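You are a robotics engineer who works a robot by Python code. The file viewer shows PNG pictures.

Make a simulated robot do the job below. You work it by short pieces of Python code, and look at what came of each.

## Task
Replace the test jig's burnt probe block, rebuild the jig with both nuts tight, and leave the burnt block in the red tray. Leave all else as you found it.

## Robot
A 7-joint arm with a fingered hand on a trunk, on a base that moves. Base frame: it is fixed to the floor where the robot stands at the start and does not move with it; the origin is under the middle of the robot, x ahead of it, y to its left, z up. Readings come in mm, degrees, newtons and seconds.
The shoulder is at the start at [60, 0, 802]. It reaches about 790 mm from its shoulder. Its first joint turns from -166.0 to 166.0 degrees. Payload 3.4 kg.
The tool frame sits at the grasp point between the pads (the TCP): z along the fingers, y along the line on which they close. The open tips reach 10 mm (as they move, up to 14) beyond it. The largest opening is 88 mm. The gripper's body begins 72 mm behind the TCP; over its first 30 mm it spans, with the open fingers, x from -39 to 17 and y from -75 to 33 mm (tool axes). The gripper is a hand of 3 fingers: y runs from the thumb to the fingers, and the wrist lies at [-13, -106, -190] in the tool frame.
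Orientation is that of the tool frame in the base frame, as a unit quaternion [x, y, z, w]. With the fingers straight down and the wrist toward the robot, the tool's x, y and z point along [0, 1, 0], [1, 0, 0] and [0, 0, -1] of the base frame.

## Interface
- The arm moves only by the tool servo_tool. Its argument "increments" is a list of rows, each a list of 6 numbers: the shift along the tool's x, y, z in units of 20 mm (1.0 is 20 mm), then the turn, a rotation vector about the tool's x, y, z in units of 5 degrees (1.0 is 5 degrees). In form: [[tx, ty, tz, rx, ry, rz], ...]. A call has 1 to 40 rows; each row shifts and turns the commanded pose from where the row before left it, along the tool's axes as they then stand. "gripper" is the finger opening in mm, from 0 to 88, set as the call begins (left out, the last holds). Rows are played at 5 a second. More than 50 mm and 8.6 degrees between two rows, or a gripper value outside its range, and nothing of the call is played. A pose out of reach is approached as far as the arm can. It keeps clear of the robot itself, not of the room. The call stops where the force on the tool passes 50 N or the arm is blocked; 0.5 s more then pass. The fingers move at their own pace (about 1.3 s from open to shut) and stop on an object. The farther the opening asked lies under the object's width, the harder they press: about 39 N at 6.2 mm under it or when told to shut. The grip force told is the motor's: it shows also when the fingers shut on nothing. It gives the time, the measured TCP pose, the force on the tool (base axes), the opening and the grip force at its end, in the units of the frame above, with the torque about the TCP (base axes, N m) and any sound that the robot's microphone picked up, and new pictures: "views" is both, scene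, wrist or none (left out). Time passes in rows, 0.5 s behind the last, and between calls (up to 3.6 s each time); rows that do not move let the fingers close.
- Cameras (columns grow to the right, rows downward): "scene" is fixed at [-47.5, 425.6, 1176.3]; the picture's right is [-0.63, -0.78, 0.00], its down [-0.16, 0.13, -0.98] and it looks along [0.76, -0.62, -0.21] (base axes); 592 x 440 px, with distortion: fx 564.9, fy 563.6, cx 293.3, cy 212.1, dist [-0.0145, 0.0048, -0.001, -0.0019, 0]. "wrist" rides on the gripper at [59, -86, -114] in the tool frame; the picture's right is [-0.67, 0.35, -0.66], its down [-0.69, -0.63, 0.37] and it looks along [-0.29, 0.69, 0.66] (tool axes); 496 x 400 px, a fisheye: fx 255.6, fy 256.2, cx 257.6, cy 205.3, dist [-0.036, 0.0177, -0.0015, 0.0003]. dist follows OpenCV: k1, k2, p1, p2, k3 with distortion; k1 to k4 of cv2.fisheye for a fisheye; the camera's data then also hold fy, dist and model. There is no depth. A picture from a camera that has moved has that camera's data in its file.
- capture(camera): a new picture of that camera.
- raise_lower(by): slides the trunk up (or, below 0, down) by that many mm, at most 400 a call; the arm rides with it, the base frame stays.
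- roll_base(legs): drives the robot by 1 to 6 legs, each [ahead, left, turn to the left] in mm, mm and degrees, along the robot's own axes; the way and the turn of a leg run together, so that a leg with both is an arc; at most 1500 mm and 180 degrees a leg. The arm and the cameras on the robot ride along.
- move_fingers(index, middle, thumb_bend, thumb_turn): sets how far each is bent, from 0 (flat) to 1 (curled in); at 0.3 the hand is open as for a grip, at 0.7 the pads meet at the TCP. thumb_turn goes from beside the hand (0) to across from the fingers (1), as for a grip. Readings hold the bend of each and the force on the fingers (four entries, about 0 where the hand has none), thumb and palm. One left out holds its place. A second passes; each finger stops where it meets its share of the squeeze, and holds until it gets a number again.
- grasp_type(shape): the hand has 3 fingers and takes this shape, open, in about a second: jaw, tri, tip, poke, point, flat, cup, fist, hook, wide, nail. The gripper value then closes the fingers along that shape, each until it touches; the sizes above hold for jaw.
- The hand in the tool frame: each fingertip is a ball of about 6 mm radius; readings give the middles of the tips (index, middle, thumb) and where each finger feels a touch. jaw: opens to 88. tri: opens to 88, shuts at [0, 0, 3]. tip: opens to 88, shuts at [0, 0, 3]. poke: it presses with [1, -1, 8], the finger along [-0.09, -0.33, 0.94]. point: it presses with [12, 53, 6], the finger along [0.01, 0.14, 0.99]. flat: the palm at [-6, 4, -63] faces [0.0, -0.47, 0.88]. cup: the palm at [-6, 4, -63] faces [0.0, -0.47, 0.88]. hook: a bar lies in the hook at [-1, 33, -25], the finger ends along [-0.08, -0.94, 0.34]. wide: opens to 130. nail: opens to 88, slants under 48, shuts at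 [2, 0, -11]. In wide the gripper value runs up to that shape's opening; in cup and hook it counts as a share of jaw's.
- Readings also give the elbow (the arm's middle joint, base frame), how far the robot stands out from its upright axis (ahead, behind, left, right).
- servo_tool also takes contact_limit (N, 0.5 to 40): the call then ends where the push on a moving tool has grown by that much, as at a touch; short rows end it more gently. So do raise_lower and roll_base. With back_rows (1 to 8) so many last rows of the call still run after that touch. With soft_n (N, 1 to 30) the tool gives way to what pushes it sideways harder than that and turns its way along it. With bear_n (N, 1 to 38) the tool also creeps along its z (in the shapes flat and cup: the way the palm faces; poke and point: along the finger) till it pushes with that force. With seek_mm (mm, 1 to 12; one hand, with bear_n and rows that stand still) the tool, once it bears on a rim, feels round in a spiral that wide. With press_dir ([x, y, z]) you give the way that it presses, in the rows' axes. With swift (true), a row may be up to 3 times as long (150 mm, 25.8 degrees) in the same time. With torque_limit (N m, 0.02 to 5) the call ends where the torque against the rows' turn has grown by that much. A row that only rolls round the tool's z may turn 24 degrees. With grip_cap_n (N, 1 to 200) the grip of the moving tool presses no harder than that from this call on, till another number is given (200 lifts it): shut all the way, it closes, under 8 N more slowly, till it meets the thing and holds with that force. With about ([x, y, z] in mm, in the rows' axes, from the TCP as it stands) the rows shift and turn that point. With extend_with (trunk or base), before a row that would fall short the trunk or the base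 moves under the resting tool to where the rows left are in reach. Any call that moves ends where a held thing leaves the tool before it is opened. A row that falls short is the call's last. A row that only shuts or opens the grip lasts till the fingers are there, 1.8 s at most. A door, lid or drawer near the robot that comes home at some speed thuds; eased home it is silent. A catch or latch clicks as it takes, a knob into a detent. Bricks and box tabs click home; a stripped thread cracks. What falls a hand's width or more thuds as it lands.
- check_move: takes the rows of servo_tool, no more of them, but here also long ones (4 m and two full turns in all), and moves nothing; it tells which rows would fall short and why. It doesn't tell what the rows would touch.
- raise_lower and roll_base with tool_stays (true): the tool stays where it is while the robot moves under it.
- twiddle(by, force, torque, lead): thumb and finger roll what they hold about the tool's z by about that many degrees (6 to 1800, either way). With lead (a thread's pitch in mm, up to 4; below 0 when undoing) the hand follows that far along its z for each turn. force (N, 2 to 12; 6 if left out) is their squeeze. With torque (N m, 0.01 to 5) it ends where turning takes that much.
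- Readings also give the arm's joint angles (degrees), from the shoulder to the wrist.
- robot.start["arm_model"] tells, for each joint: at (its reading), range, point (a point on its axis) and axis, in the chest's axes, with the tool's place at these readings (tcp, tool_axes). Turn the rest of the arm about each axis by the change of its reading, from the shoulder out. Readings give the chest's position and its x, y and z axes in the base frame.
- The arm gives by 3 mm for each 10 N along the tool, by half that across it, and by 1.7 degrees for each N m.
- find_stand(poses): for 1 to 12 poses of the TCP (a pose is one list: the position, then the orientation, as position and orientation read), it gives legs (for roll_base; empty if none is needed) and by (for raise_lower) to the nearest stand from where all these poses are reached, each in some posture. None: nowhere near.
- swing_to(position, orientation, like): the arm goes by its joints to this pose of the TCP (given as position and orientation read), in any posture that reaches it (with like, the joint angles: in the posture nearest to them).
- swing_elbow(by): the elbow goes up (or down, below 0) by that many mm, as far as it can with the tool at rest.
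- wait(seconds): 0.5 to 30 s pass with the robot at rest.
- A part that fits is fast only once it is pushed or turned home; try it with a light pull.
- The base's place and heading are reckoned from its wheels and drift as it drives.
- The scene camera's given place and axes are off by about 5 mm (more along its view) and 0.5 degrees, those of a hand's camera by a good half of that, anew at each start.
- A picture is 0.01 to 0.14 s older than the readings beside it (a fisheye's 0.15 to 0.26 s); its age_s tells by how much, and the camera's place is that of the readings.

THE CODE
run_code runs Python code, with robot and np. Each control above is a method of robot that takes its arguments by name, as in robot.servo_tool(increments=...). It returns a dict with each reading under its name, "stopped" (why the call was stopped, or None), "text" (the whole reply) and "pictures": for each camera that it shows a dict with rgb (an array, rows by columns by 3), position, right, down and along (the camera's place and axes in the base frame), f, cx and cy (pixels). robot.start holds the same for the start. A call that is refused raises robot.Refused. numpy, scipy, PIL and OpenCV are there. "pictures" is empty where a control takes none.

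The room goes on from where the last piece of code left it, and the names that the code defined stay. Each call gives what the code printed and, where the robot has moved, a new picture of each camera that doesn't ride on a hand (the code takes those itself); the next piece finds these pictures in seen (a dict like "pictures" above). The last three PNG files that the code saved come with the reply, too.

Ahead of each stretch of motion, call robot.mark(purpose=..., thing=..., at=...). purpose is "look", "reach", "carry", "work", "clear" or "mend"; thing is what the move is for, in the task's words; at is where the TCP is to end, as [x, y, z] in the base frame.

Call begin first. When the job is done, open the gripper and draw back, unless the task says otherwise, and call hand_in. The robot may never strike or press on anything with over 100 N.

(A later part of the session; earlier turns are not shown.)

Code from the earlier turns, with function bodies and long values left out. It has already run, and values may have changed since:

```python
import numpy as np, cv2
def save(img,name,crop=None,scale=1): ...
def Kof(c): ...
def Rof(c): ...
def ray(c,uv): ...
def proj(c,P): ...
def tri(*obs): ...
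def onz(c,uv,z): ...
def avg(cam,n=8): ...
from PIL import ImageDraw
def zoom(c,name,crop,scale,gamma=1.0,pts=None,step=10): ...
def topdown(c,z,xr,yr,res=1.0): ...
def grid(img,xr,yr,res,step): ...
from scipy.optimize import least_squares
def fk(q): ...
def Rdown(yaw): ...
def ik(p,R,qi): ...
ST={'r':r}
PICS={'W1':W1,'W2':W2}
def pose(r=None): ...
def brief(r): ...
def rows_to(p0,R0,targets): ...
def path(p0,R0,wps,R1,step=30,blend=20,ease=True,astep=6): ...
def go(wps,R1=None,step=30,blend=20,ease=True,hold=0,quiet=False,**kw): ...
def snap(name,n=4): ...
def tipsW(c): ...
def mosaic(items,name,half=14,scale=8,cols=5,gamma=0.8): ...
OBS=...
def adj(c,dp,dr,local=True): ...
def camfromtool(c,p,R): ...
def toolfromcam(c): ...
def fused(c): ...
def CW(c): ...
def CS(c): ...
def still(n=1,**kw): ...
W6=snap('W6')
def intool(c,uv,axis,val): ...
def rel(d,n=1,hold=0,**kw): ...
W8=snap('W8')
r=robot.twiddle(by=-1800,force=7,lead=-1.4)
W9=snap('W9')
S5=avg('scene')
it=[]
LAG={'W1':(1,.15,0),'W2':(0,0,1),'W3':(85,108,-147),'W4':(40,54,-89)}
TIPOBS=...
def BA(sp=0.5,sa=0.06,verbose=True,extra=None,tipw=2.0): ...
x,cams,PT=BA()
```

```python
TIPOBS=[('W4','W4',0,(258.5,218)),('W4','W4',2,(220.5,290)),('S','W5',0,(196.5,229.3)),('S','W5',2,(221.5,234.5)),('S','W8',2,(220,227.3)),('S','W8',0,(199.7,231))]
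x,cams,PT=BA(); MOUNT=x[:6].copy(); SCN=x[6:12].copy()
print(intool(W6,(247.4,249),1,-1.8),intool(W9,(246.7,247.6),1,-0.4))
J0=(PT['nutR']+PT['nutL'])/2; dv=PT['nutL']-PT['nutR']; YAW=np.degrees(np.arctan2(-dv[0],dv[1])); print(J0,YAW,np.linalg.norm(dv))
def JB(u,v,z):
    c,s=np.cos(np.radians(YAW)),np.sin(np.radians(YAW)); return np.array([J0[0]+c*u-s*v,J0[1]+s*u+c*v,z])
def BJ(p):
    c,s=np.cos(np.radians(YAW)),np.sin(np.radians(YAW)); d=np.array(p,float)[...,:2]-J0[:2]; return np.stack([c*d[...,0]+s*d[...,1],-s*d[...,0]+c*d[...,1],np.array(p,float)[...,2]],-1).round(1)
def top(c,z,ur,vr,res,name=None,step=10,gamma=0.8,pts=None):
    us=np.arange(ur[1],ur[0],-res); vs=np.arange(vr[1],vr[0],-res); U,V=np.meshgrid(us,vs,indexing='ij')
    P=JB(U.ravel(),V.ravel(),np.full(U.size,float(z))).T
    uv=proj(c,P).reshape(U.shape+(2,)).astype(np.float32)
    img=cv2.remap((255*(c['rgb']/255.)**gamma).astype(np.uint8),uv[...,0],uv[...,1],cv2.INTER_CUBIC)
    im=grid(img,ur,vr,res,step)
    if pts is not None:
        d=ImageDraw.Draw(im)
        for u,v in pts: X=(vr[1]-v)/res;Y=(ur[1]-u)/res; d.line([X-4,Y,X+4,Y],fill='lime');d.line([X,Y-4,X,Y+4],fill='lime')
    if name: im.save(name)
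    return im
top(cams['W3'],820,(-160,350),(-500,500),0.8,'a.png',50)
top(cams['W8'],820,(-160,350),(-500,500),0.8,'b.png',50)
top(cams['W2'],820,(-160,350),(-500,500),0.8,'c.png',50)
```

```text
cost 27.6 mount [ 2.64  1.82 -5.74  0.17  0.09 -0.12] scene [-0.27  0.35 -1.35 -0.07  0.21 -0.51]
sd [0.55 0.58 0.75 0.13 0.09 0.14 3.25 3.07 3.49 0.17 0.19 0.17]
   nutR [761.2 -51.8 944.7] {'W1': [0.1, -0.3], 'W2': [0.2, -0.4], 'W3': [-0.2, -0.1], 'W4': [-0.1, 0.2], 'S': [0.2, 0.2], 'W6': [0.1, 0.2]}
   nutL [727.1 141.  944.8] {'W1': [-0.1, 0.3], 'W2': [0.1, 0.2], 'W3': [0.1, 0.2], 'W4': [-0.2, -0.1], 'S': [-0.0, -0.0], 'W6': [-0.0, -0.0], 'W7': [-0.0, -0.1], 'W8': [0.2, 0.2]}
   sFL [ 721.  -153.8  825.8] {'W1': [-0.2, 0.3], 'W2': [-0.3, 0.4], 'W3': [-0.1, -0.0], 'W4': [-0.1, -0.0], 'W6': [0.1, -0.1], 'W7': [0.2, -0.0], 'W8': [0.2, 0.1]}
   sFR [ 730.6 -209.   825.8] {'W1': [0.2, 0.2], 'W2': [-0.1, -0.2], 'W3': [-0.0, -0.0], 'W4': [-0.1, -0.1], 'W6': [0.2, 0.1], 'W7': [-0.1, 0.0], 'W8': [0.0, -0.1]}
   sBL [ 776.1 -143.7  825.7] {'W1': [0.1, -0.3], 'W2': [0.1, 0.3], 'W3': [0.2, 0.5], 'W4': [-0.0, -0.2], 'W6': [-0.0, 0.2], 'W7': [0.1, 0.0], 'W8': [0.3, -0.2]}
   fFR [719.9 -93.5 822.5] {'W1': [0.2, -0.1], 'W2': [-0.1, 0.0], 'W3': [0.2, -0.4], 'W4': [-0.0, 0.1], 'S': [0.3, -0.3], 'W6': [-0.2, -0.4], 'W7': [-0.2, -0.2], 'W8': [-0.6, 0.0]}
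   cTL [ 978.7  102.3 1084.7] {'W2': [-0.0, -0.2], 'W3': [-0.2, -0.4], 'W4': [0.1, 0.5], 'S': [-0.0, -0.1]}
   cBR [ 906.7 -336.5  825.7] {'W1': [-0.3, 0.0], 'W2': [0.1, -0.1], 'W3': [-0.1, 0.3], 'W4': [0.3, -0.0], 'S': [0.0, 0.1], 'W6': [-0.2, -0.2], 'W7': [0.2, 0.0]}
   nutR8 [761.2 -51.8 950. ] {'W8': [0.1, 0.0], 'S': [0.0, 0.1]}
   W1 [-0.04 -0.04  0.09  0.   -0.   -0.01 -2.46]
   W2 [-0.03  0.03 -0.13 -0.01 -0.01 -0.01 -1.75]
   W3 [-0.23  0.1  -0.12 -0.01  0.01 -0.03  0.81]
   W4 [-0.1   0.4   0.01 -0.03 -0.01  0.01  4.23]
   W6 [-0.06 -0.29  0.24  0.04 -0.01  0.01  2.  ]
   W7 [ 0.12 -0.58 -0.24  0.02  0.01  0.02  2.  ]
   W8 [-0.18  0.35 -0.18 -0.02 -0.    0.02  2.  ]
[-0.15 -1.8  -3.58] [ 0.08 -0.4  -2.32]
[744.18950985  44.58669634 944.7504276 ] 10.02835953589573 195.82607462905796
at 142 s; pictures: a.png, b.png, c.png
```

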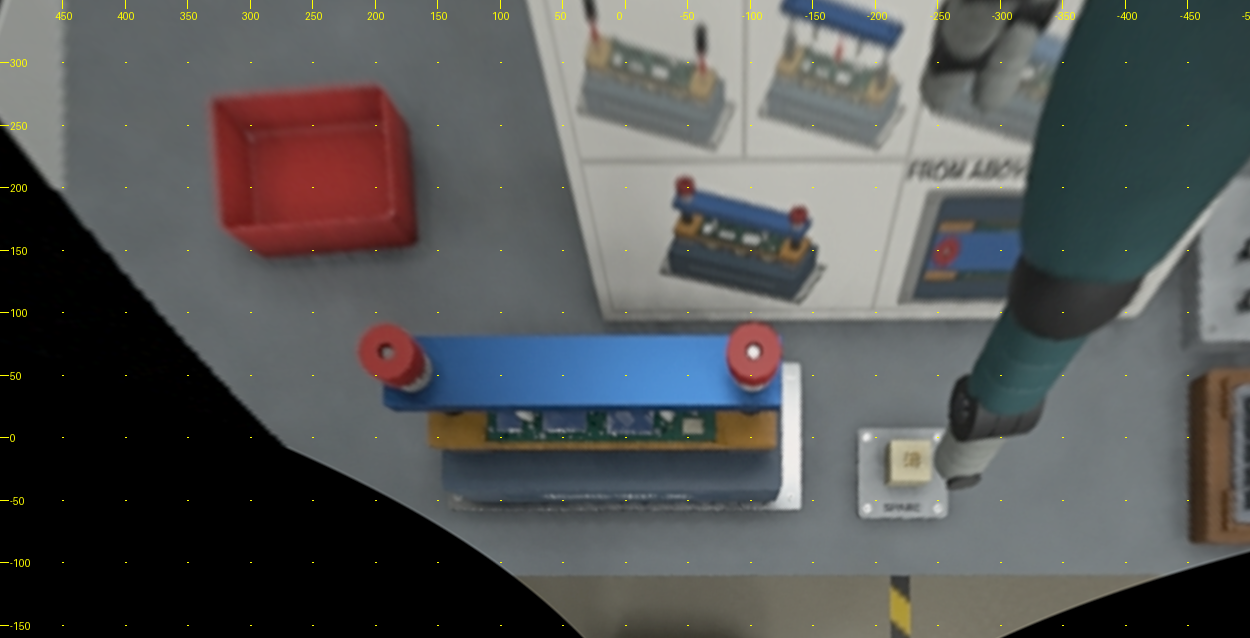

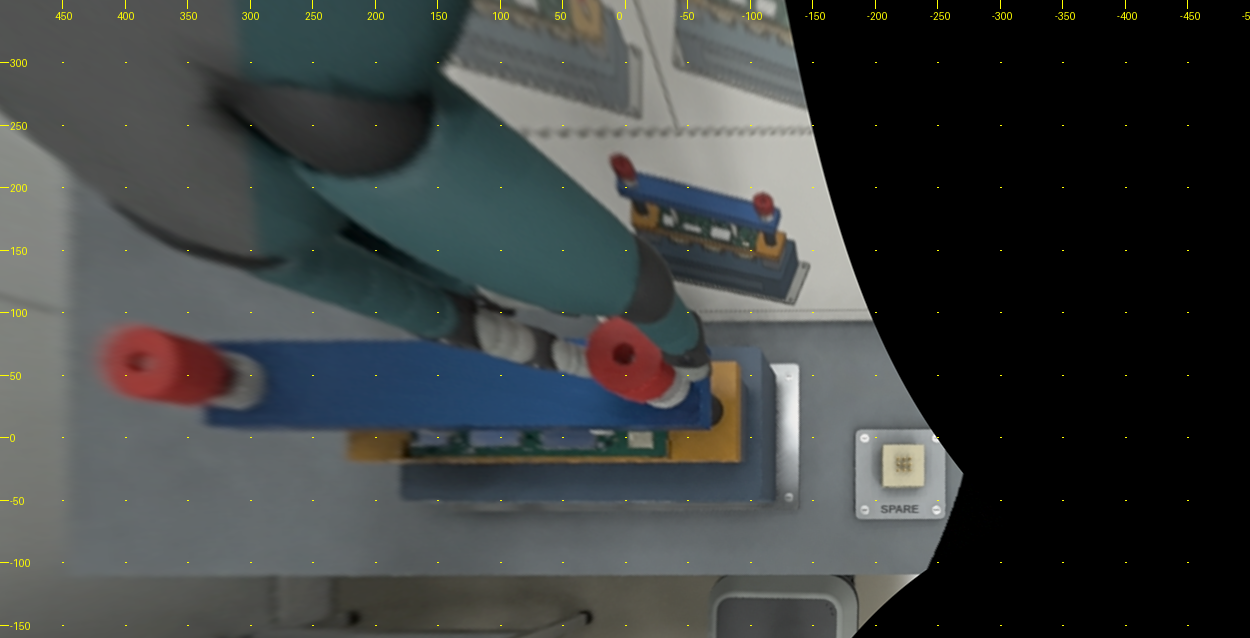

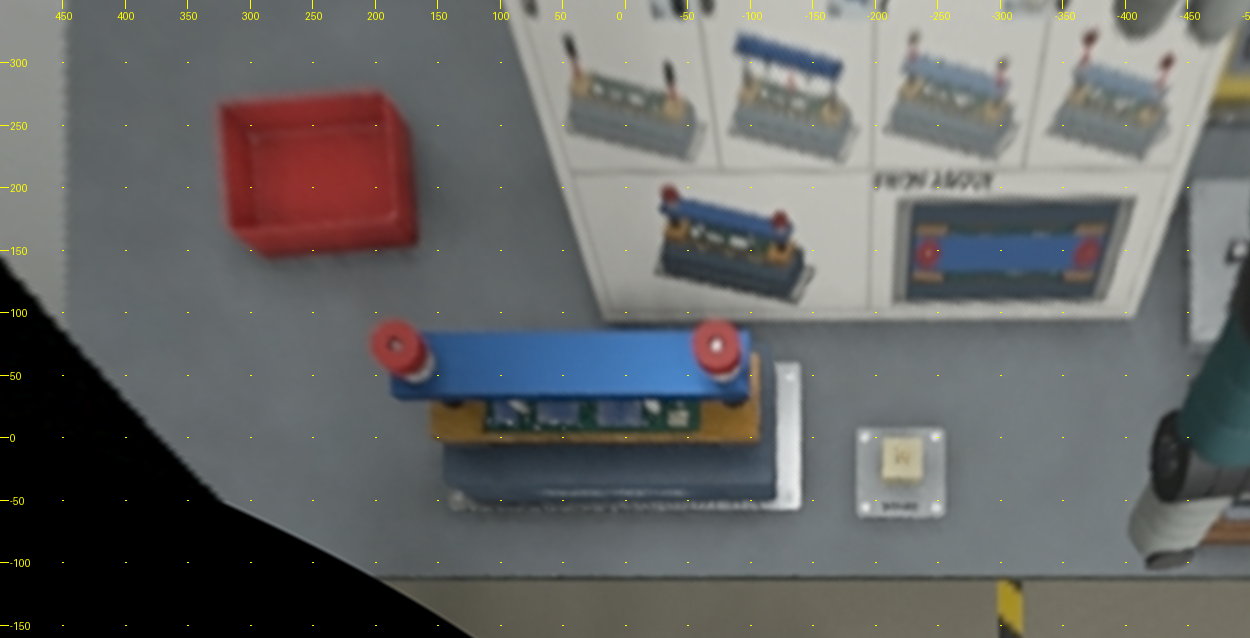

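```python
RD=Rdown(YAW)
PL={'nutR':(40,-300),'nutL':(40,-365),'washR':(-15,-300),'washL':(-15,-365),'spR':(-70,-300),'spL':(-70,-365)}
p,R=pose()
tgt=JB(*PL['nutR'],834)
robot.mark(purpose='carry',thing='right nut',at=tgt.tolist())
go([p+[0,0,22]],None,step=9,ease=False,quiet=True)
go([JB(5,-160,985),JB(*PL['nutR'],940),JB(*PL['nutR'],846)],RD,step=30,blend=50,hold=2)
c=snap('W10'); zoom(c,'a.png',(0,0,496,400),2.5,0.8,step=20)
print(intool(c,(246.7,247.6),1,-0.4))
zoom(c,'b.png',(150,180,320,330),7,0.8,step=10)
```

```text
err [-0.2 -0.4  0.5] ang [0. 0. 0.]
stopped: None | t=146.8 position=[834.9, -245.2, 847.2] orientation=[0.642, 0.766, 0.0, -0.001] wrist_force=[-0.3, -0.4, -0.3] wrist_torque=[0.0, 0.0, 0.02] grip_width=23.1 grasp_force=6.3 finger forces=[5.6, 0.1, 0.0, 0.0, 5.5, 0.0] fingertips=[[0.6, 17.4, 2.9], [-7.6, -2.2, -48.8], [0.5, -19.2, 3.5]] joint angles=[31.5, 40.1, -19.4, 73.6, 51.4, 50.8, -72.6]
   >> mean force: [0.36, -0.32, 0.11]
   >> touch: [[1.5, 13.3, 2.6], -, [0.0, -13.2, 2.9]]
   >> joints allow a turn about the tool's z of: [130.0, -40.0]
   err [-0.9 -1.3  1.2] ang [0.07 0.09 0.04]
[ 0.08 -0.4  -2.32]
at 147 s; pictures: scene, a.png, b.png
```

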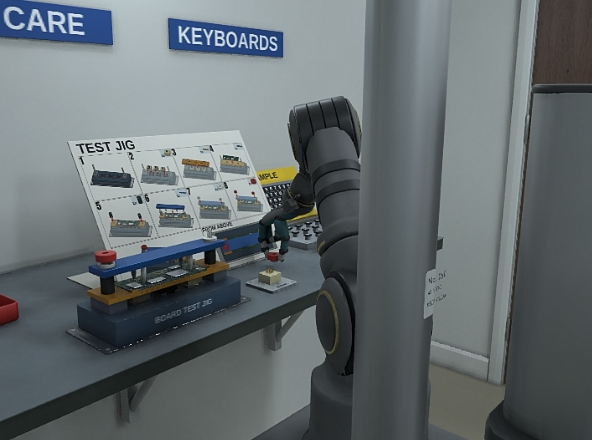

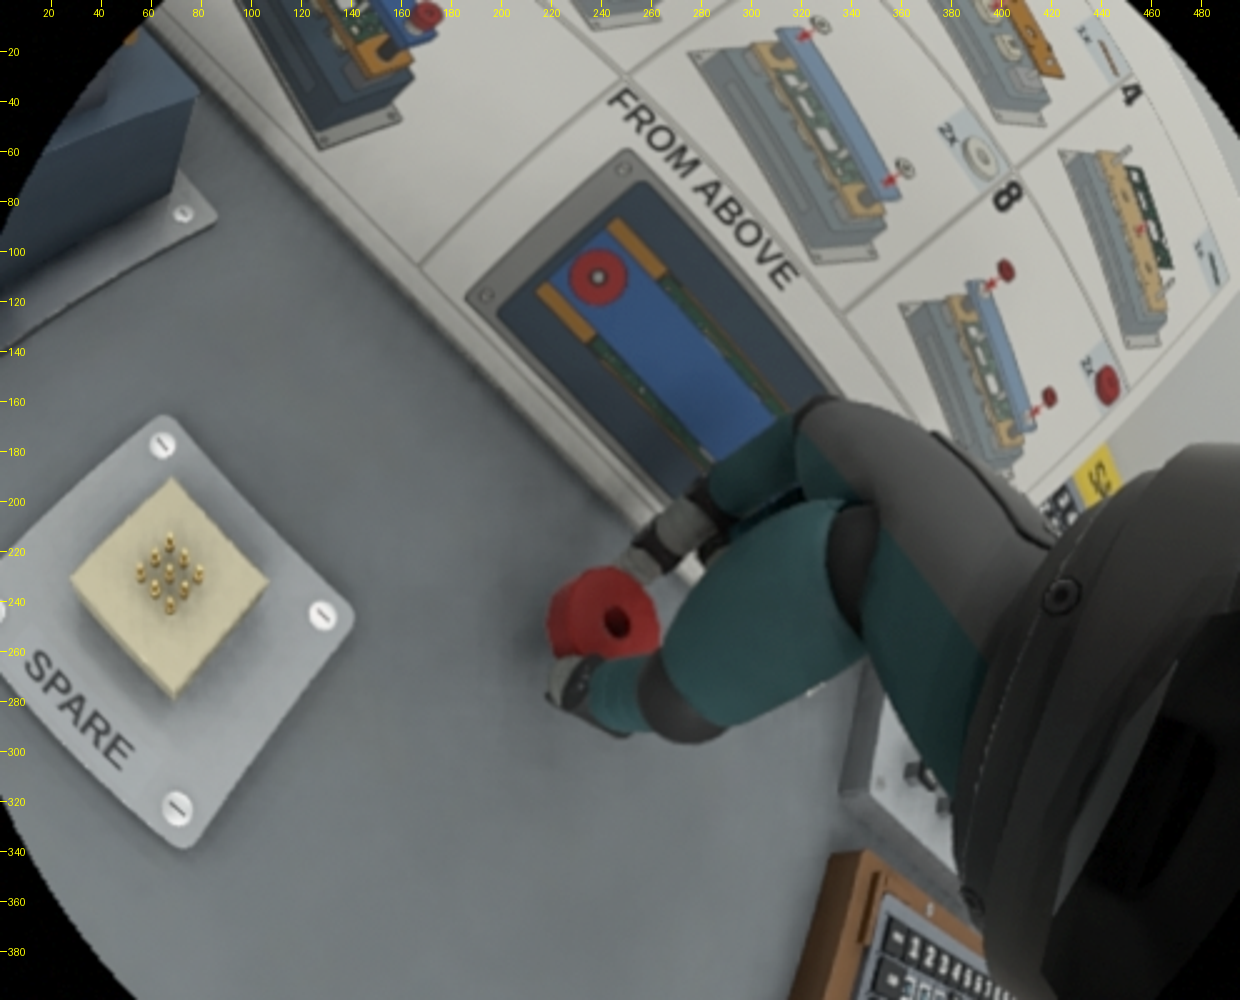

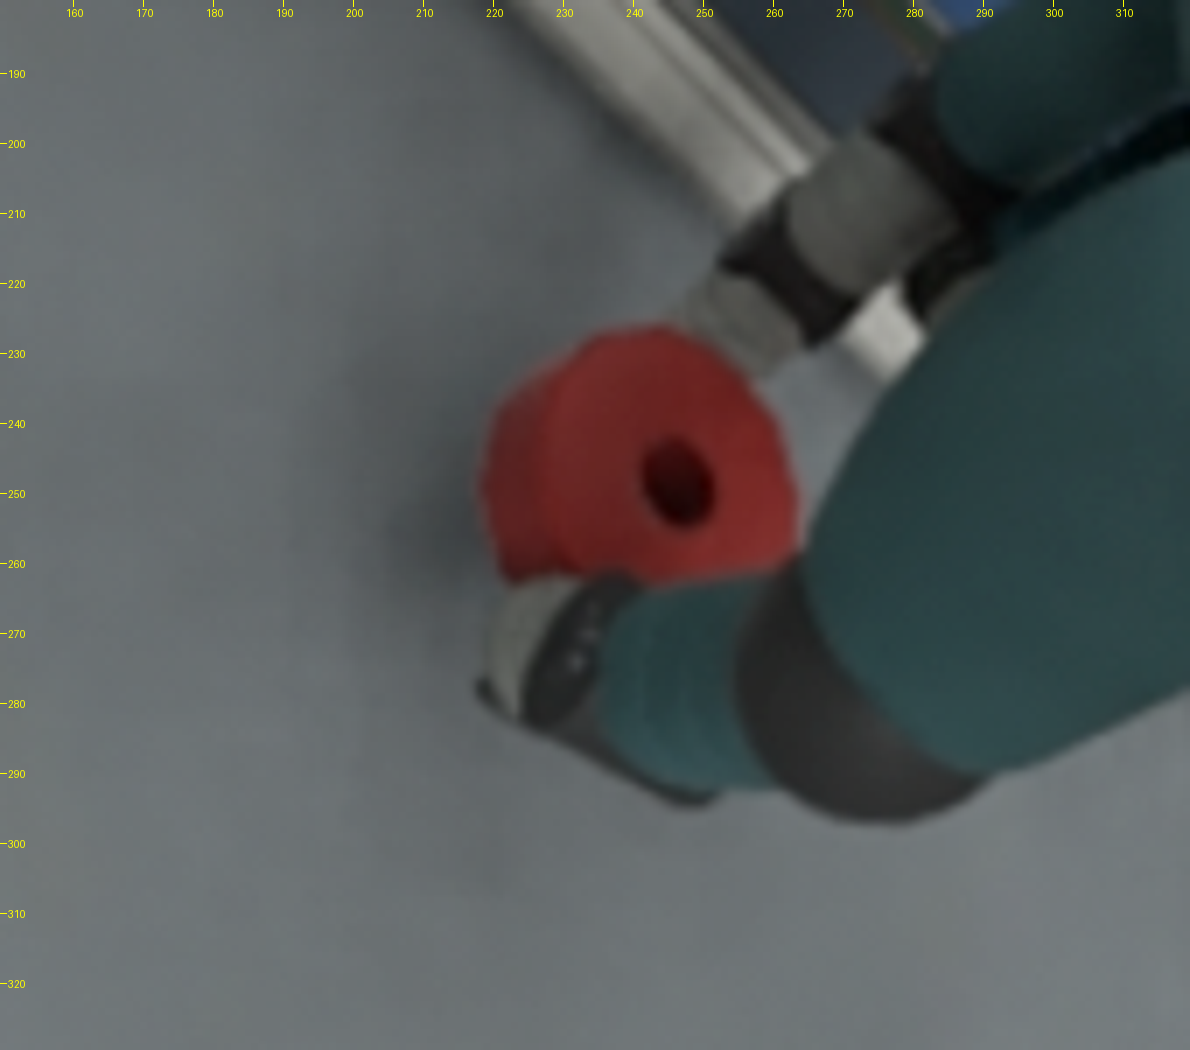

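```python
def down(steps,lim=2.0,**kw):
    r=robot.servo_tool(increments=[[0,0,s/20,0,0,0] for s in steps],contact_limit=lim,**kw); ST['r']=r; brief(r); return r
r=down([4,4,2]+[1]*9,1.8)
c=snap('tmp'); print(fused(c)[0]); zoom(c,'b.png',(150,180,320,330),7,0.8,step=10)
```

```text
stopped: stopped in row 10: the force on the tool changed by as much as was asked; the commanded pose now lies on the row's line, as far along as the tool got | t=149.2 position=[834.6, -243.8, 832.5] orientation=[0.642, 0.767, 0.0, 0.0] wrist_force=[1.1, 0.3, 1.0] wrist_torque=[-0.01, 0.02, 0.0] grip_width=24.1 grasp_force=6.1 finger forces=[5.8, 0.0, 0.0, 0.0, 5.2, 0.1] fingertips=[[0.3, 18.3, 3.2], [-7.6, -2.2, -48.8], [0.0, -17.9, 2.0]] joint angles=[31.9, 41.1, -18.4, 74.7, 52.3, 49.0, -74.3]
   >> touch: [[0.2, 14.2, 3.0], -, [-0.2, -14.5, 2.0]]
   >> joints allow a turn about the tool's z of: [130.0, -40.0]
   >> stopped in row 10: the force on the tool changed by as much as was asked; the commanded pose now lies on the row's line, as far along as the tool got
[ 835.07133266 -244.81137571  832.34664664]
at 149 s; pictures: scene, b.png
```

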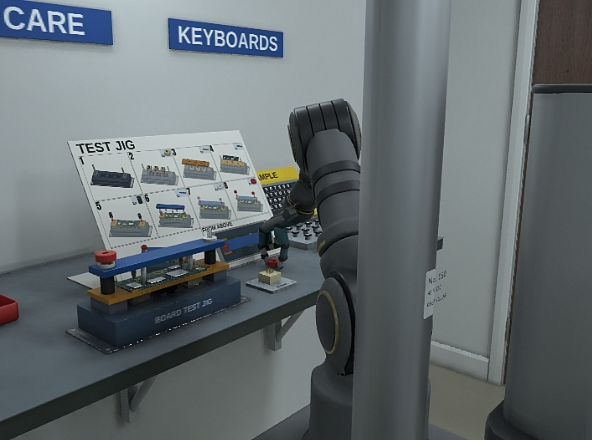

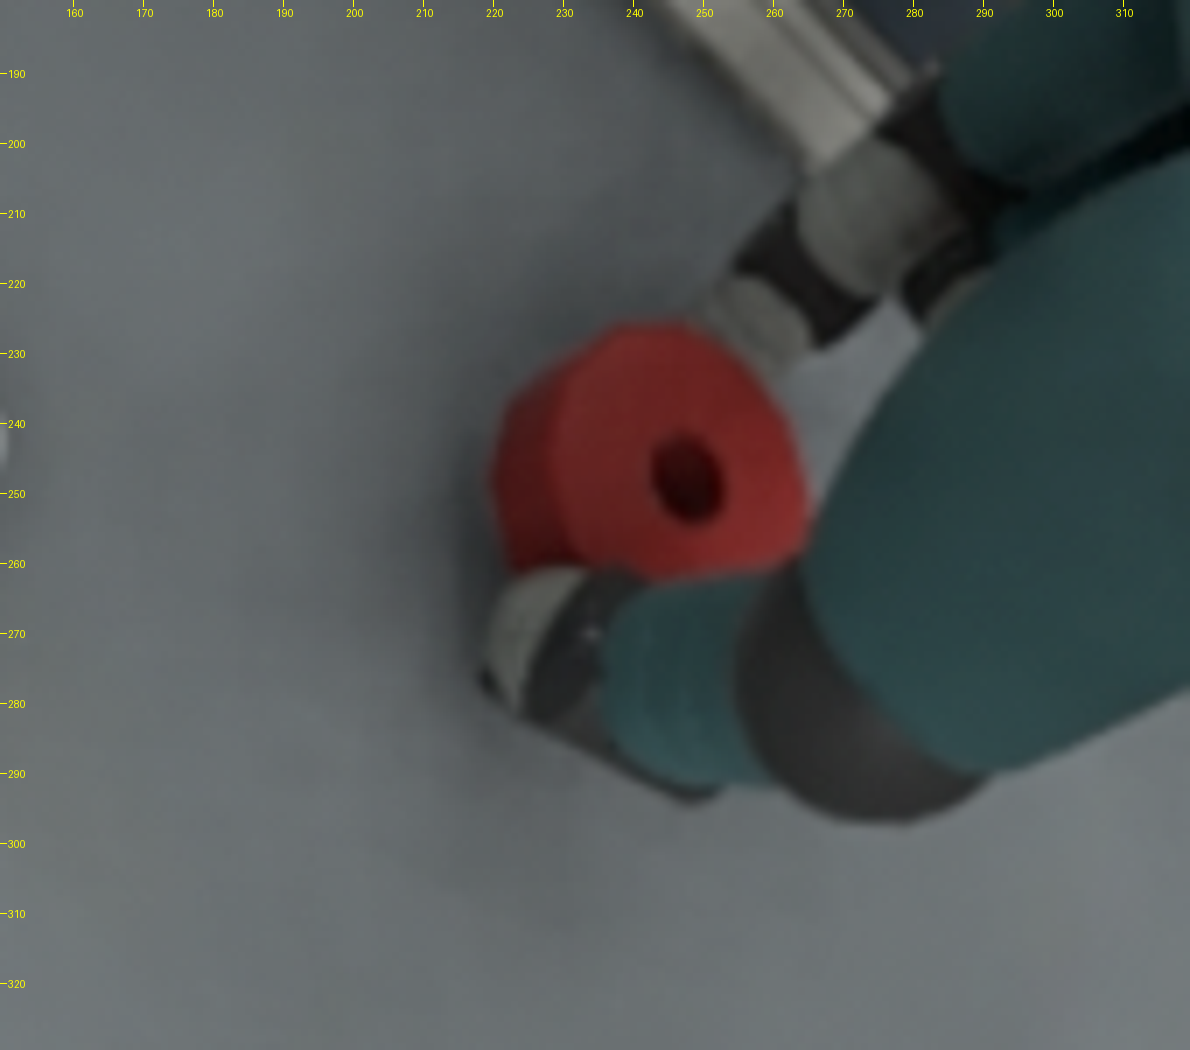

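```python
def pose(r=None):
    r=r or ST['r']; c=robot.capture(camera='wrist')['pictures']['wrist']; c['pose']=(np.array(r['position']),np.array(r['orientation'])); return fused(c)
REC={'nutR':pose()[0]}
p,R=pose()
robot.mark(purpose='clear',thing='right nut',at=(p+[0,0,40]).tolist())
still(2,gripper=46)
go([p+[0,0,40]],None,step=20,ease=False,hold=1,quiet=True)
c=snap('W11')
robot.mark(purpose='reach',thing='left nut',at=JB(0,98,941.5).tolist())
go([JB(30,-290,990),JB(0,-100,995),JB(0,98,995),JB(0,98,968)],RD,step=36,blend=70,hold=2)
c=snap('W12'); zoom(c,'a.png',(0,0,496,400),2.5,0.8,step=20)
zoom(c,'b.png',(150,180,320,330),7,0.8,step=10,pts=proj(CW(c),PT['nutL']))
zoom(PICS['W11'],'c.png',(150,180,320,330),5,0.8,step=10)
```

```text
stopped: None | t=150.8 position=[834.4, -243.9, 832.2] orientation=[0.642, 0.767, 0.0, 0.0] wrist_force=[0.4, 1.2, -0.3] wrist_torque=[-0.04, 0.0, 0.01] grip_width=44.6 grasp_force=0.1 finger forces=[0.0, 0.0, 0.0, 0.0, 0.0, 0.1] fingertips=[[0.1, 27.1, 1.7], [-8.1, -3.3, -40.1], [0.1, -29.7, 2.2]] joint angles=[31.9, 41.0, -18.4, 74.8, 52.3, 49.0, -74.4]
   >> mean force: [0.04, -0.1, 0.83]
   >> joints allow a turn about the tool's z of: [130.0, -40.0]
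   err [ 3.1 -0.8  0.1] ang [-0.05  0.03  0.02]
stopped: None | t=156.1 position=[726.1, 143.6, 967.2] orientation=[0.647, 0.763, -0.001, 0.001] wrist_force=[-0.6, -0.3, 0.2] wrist_torque=[0.0, -0.02, 0.0] grip_width=44.6 grasp_force=0.0 finger forces=[0.1, 0.1, 0.1, 0.0, 0.0, 0.0] fingertips=[[0.1, 27.1, 1.7], [-8.1, -3.3, -40.1], [0.1, -29.7, 2.2]] joint angles=[-3.4, -7.2, 7.3, 112.1, -8.6, 38.9, 15.3]
   >> mean force: [-0.3, -0.13, -0.28]
   >> joints allow a turn about the tool's z of: [120.0, -130.0]
   err [-1.   2.5 -0.8] ang [-0.17 -0.05 -0.58]
at 156 s; pictures: scene, a.png, b.png, c.png
```

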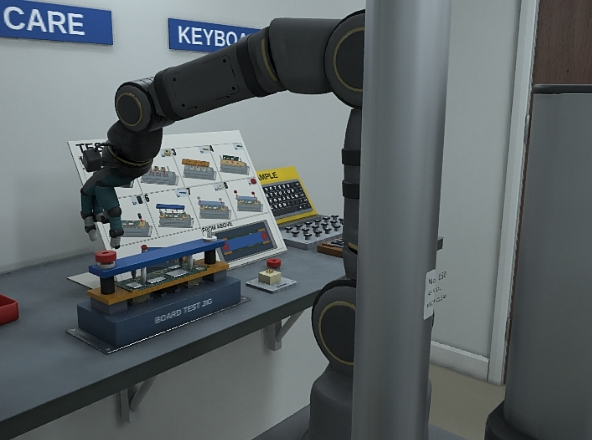

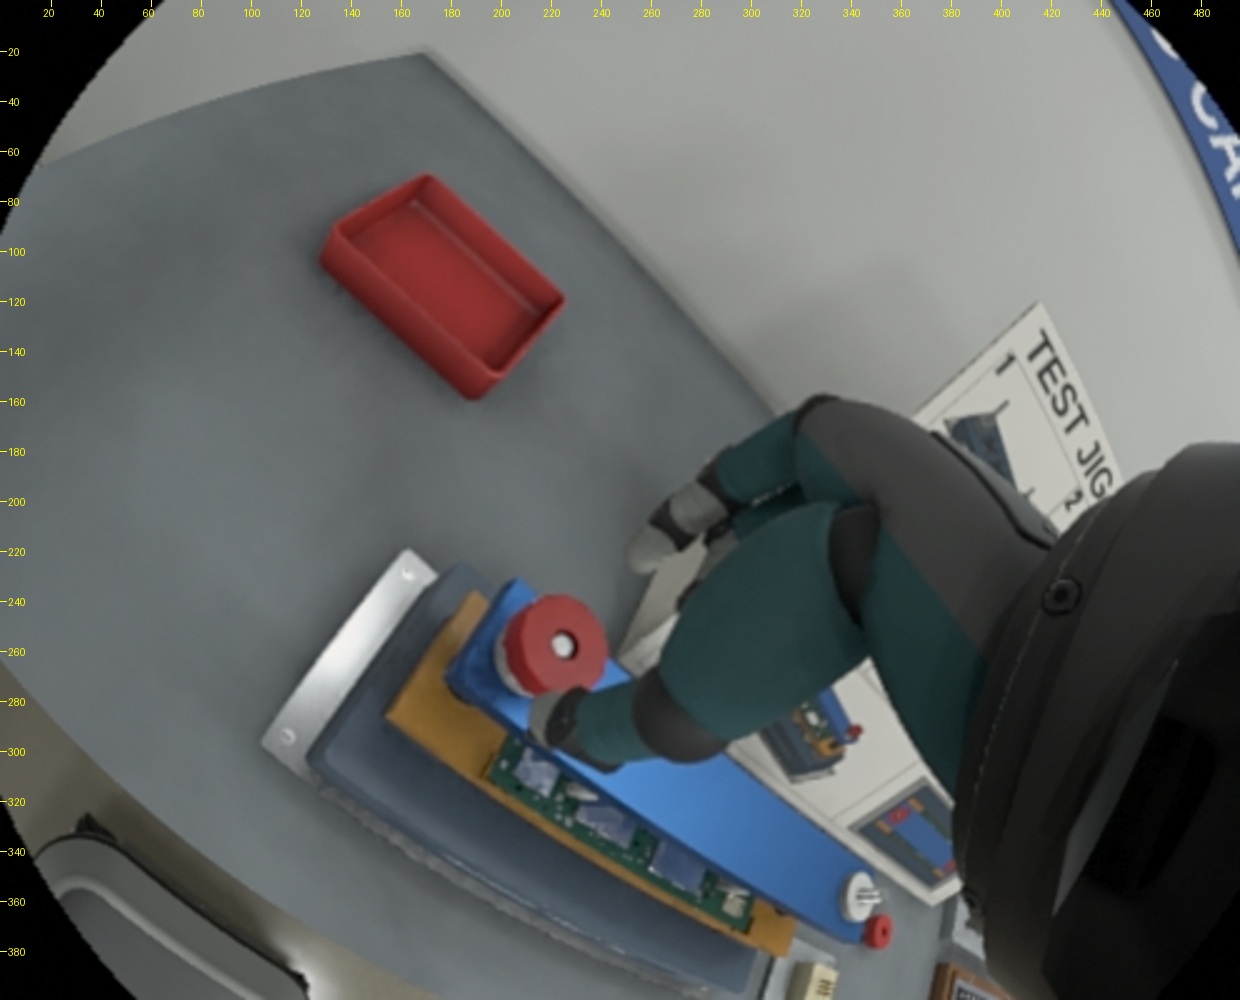

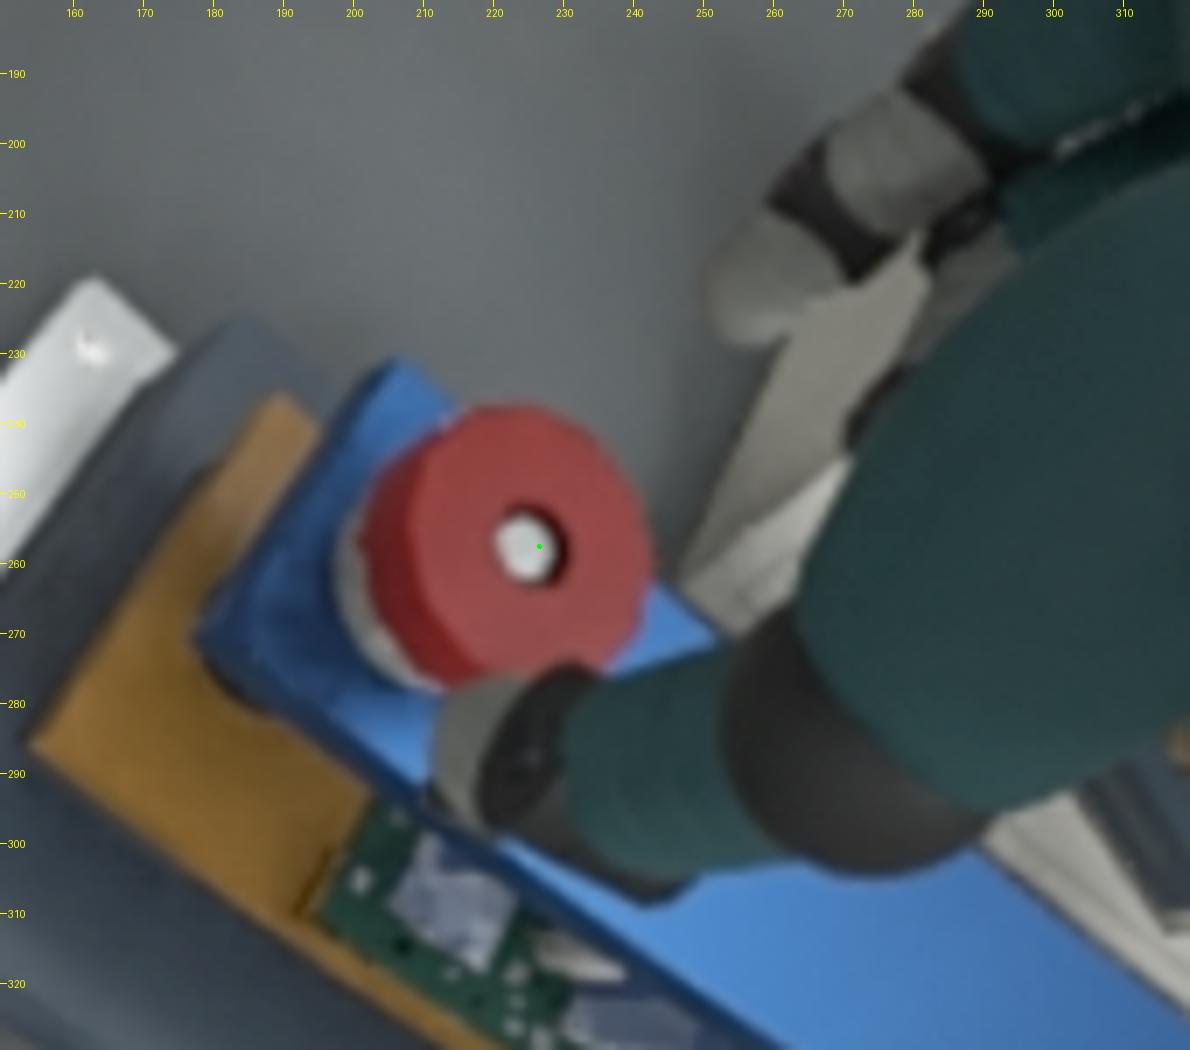

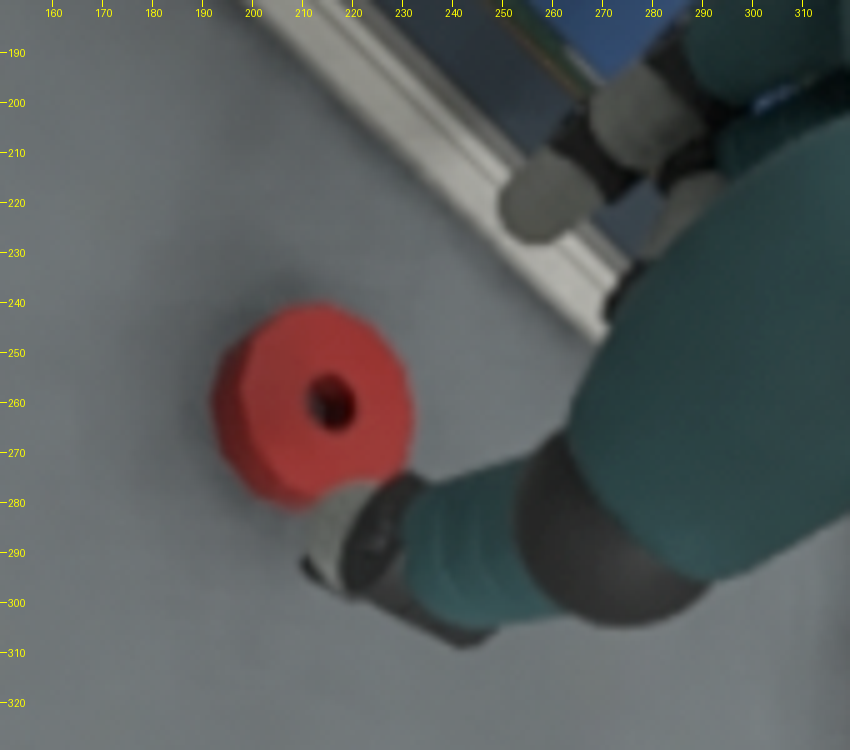

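```python
c=PICS['W12']; nL=onz(CW(c),(225.3,257.5),944.7); print(nL,PT['nutL'],fused(c)[0],c['pose'][0])
print('nutR on shelf',onz(CW(PICS['W11']),(215.7,260),835.5),REC['nutR'])
go([[nL[0],nL[1],955],[nL[0],nL[1],941.8]],RD,step=10,hold=1)
r=still(3,gripper=0,grip_cap_n=6)
c=snap('W13'); print(fused(c)[0]); zoom(c,'b.png',(150,180,320,330),7,0.8,step=10,pts=proj(CW(c),PT['nutL']))
```

```text
[726.4 141.7 944.7] [727.13936649 141.00377286 944.80375569] [726.15615207 143.09346644 967.80318249] [726.1 143.6 967.2]
nutR on shelf [ 840.6 -247.3  835.5] [ 835.07133266 -244.81137571  832.34664664]
stopped: None | t=157.7 position=[725.5, 141.7, 940.2] orientation=[0.642, 0.767, 0.0, 0.001] wrist_force=[-1.2, 0.7, -0.5] wrist_torque=[-0.01, 0.02, 0.01] grip_width=44.6 grasp_force=0.1 finger forces=[0.0, 0.0, 0.0, 0.0, 0.0, 0.0] fingertips=[[0.1, 27.1, 1.7], [-8.1, -3.3, -40.1], [0.1, -29.7, 2.2]] joint angles=[-3.2, -6.2, 7.2, 116.1, -9.2, 33.7, 15.4]
   >> joints allow a turn about the tool's z of: [130.0, -140.0]
   err [-0.9  0.  -1.6] ang [-0.13 -0.09  0.09]
stopped: None | t=159.7 position=[727.4, 143.3, 940.2] orientation=[0.642, 0.767, 0.0, 0.002] wrist_force=[0.1, 0.4, 0.1] wrist_torque=[-0.02, -0.01, 0.0] grip_width=25.4 grasp_force=6.1 finger forces=[6.3, 0.1, 0.1, 0.0, 5.3, 0.0] fingertips=[[-0.4, 17.9, 3.9], [-8.1, -2.3, -46.3], [-1.1, -20.4, 2.2]] joint angles=[-3.2, -6.1, 7.2, 116.1, -9.2, 33.7, 15.4]
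   >> mean force: [0.51, 0.14, 0.14]
   >> touch: [[0.0, 14.6, 4.4], -, [0.2, -15.1, 2.0]]
   >> joints allow a turn about the tool's z of: [130.0, -140.0]
[727.2199559  142.44157302 940.29561772]
at 160 s; pictures: scene, b.png
```

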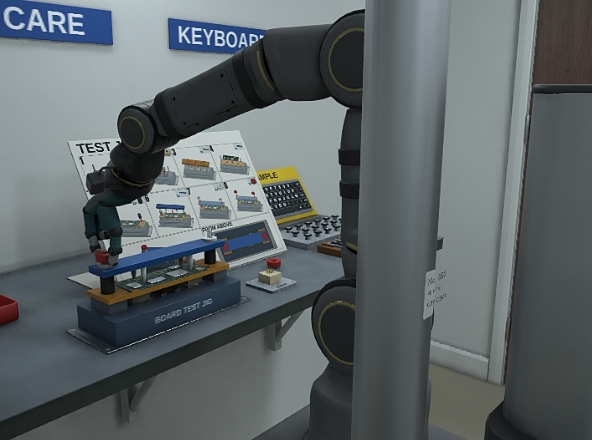

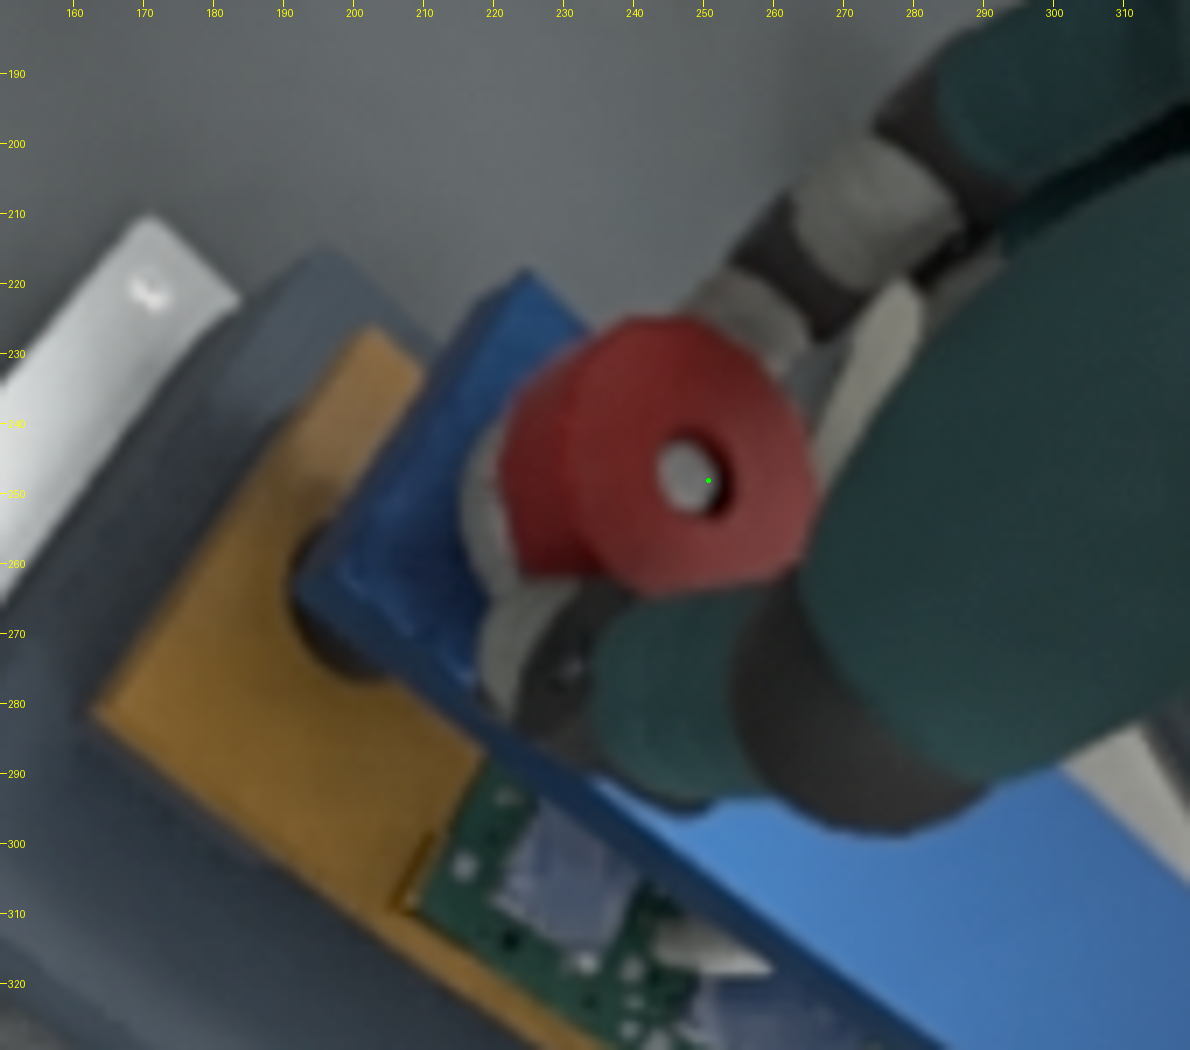

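```python
print(intool(PICS['W13'],(249,247.2),1,-0.9))
robot.mark(purpose='work',thing='left nut',at=JB(0,98,947).tolist())
for i in range(3):
    r=robot.twiddle(by=-1800,force=7,lead=-1.45); ST['r']=r; brief(r)
    if r['stopped']: break
c=snap('W14'); zoom(c,'b.png',(150,180,320,330),7,0.8,step=10)
S5=avg('scene'); zoom(S5,'c.png',(65,210,145,290),12,0.7)
```

```text
[ 0.06 -0.9  -4.82]
stopped: None | t=232.9 position=[724.4, 142.9, 944.2] orientation=[-0.337, 0.941, 0.002, 0.011] wrist_force=[0.3, -0.7, 0.1] wrist_torque=[0.03, 0.02, -0.01] grip_width=36.2 grasp_force=0.0 finger forces=[0.0, 0.0, 0.0, 0.0, 0.0, 0.0] fingertips=[[0.1, 24.7, 2.9], [-6.7, -2.9, -40.4], [1.5, -25.3, 3.4]] joint angles=[4.2, 29.3, 3.9, 70.1, 30.1, 99.1, -121.4]
   >> mean force: [0.13, 0.0, 0.22]
   >> fingers rolled: -840.0
   >> strokes: 8
stopped: it has come off its thread and is still held | t=291.2 position=[727.1, 141.1, 954.1] orientation=[-0.417, 0.909, 0.005, 0.016] wrist_force=[-1.0, 1.0, -0.8] wrist_torque=[0.01, 0.04, 0.0] grip_width=23.1 grasp_force=7.3 finger forces=[7.6, 0.1, 0.0, 0.1, 6.2, 0.0] fingertips=[[-0.3, 17.6, 2.7], [-7.0, -1.0, -48.3], [-0.7, -17.2, 3.0]] joint angles=[2.5, 33.1, 3.1, 62.5, 27.9, 106.6, -127.8]
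   >> touch: [[0.0, 15.4, 3.7], -, [-1.3, -13.0, 2.5]]
   >> fingers rolled: -730.0
   >> strokes: 5
   >> stopped: it has come off its thread and is still held
at 291 s; pictures: scene, b.png, c.png
```

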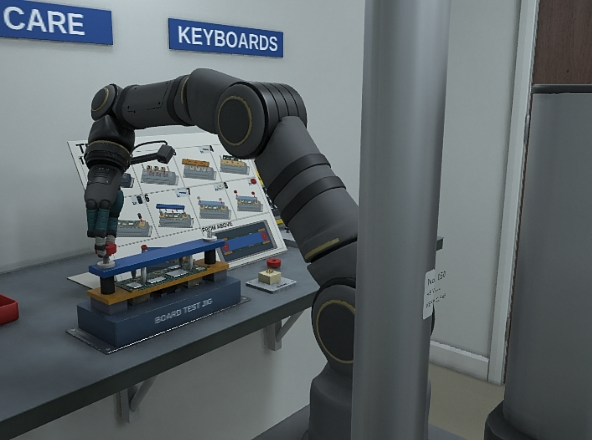

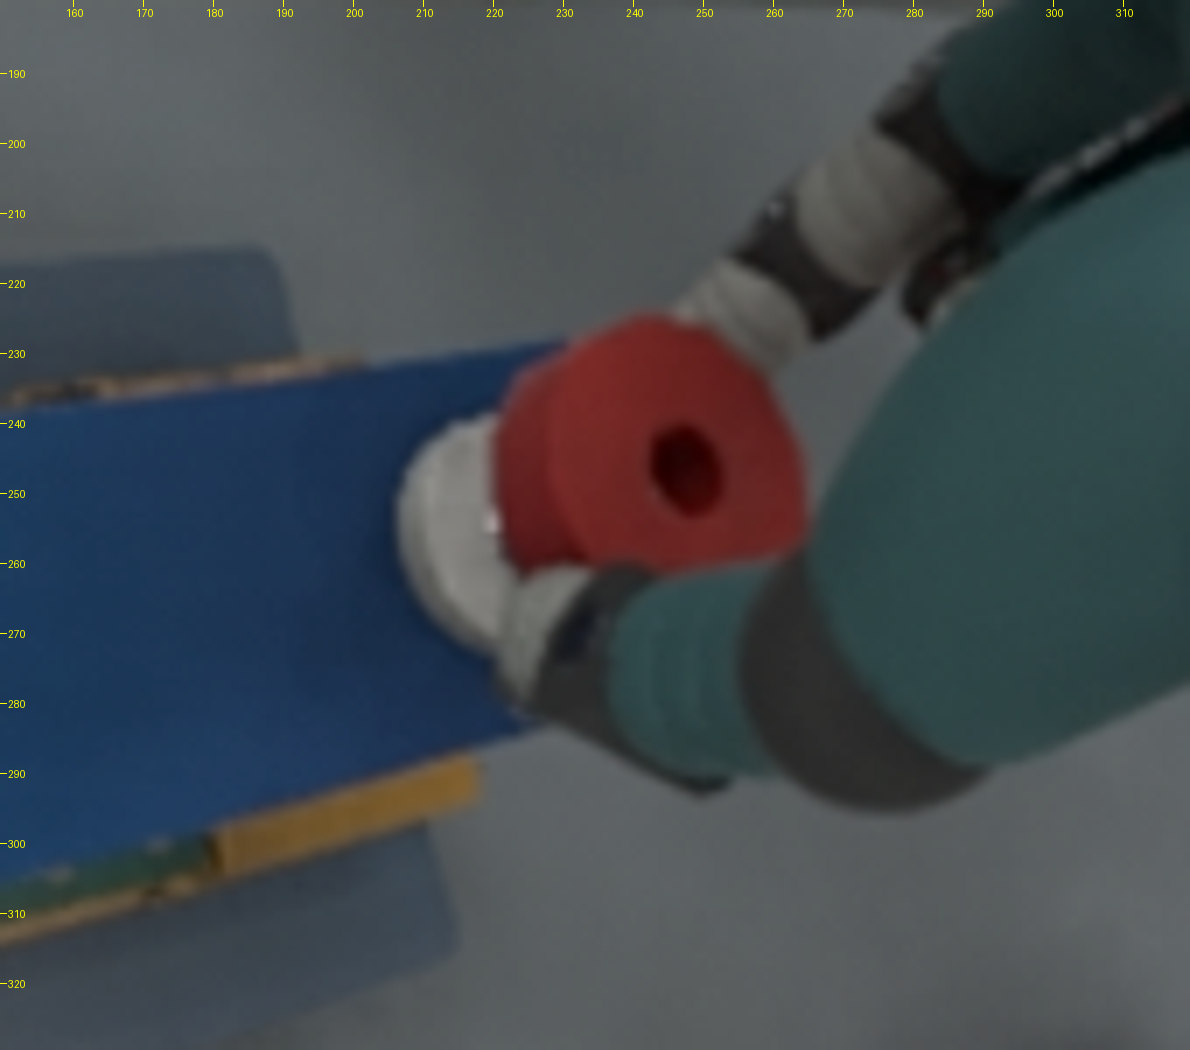

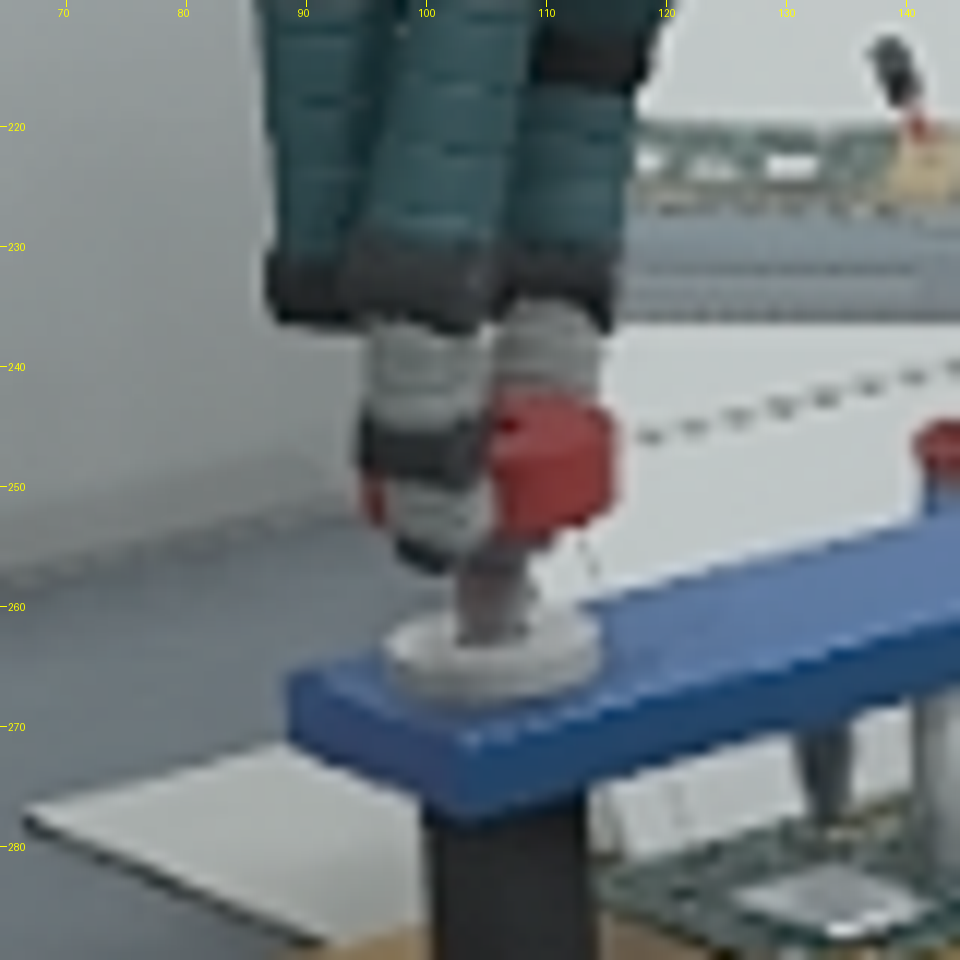

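```python
p,R=pose()
robot.mark(purpose='carry',thing='left nut',at=JB(*PL['nutL'],833).tolist())
go([p+[0,0,22]],None,step=9,ease=False,quiet=True)
go([JB(0,60,995),JB(10,-200,995),JB(*PL['nutL'],950),JB(*PL['nutL'],845)],RD,step=30,blend=60,hold=2)
c=snap('W15'); zoom(c,'a.png',(0,0,496,400),2.5,0.8,step=20)
r=down([4,4]+[1]*10,1.8)
c=snap('tmp'); print(fused(c)[0]); zoom(c,'b.png',(150,180,320,330),7,0.8,step=10)
```

```text
err [ 0.1 -0.8 -1.1] ang [-0.09 -0.03  0.06]
stopped: None | t=295.8 position=[812.4, -219.4, 973.6] orientation=[0.314, 0.949, 0.003, 0.004] wrist_force=[0.2, -0.3, 0.9] wrist_torque=[-0.05, 0.02, -0.02] grip_width=23.1 grasp_force=5.5 finger forces=[5.8, 0.0, 0.0, 0.0, 5.8, 0.0] fingertips=[[-0.3, 17.6, 2.7], [-7.0, -1.0, -48.3], [1.0, -16.7, 3.2]] joint angles=[43.2, 59.4, -16.6, 15.1, 53.5, 103.5, -82.0]
   >> touch: [[0.2, 14.5, 2.8], -, [-0.2, -13.2, 3.8]]
   >> out of reach, approached as far as the arm can: row 17 (row 17: the arm is stretched; short by 18.0 mm and 4.0 degrees)
   >> joints allow a turn about the tool's z of: [0.0, 0.0]
   err [-34.7  88.5 128.6] ang [-0.11 -0.67 43.34]
stopped: None | t=298.6 position=[814.6, -218.2, 955.9] orientation=[0.312, 0.95, 0.003, 0.005] wrist_force=[-0.4, -0.1, 0.9] wrist_torque=[0.02, -0.01, 0.02] grip_width=23.1 grasp_force=5.8 finger forces=[5.7, 0.0, 0.1, 0.0, 5.8, 0.0] fingertips=[[-0.3, 17.6, 2.7], [-7.0, -1.0, -48.3], [1.0, -16.7, 3.2]] joint angles=[40.6, 53.4, -17.2, 29.9, 51.7, 97.9, -88.4]
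   >> touch: [[0.6, 15.7, 2.9], -, [0.5, -13.0, 2.5]]
   >> joints allow a turn about the tool's z of: [170.0, 0.0]
[ 815.00183167 -218.69939335  957.0485929 ]
at 299 s; pictures: scene, a.png, b.png
```

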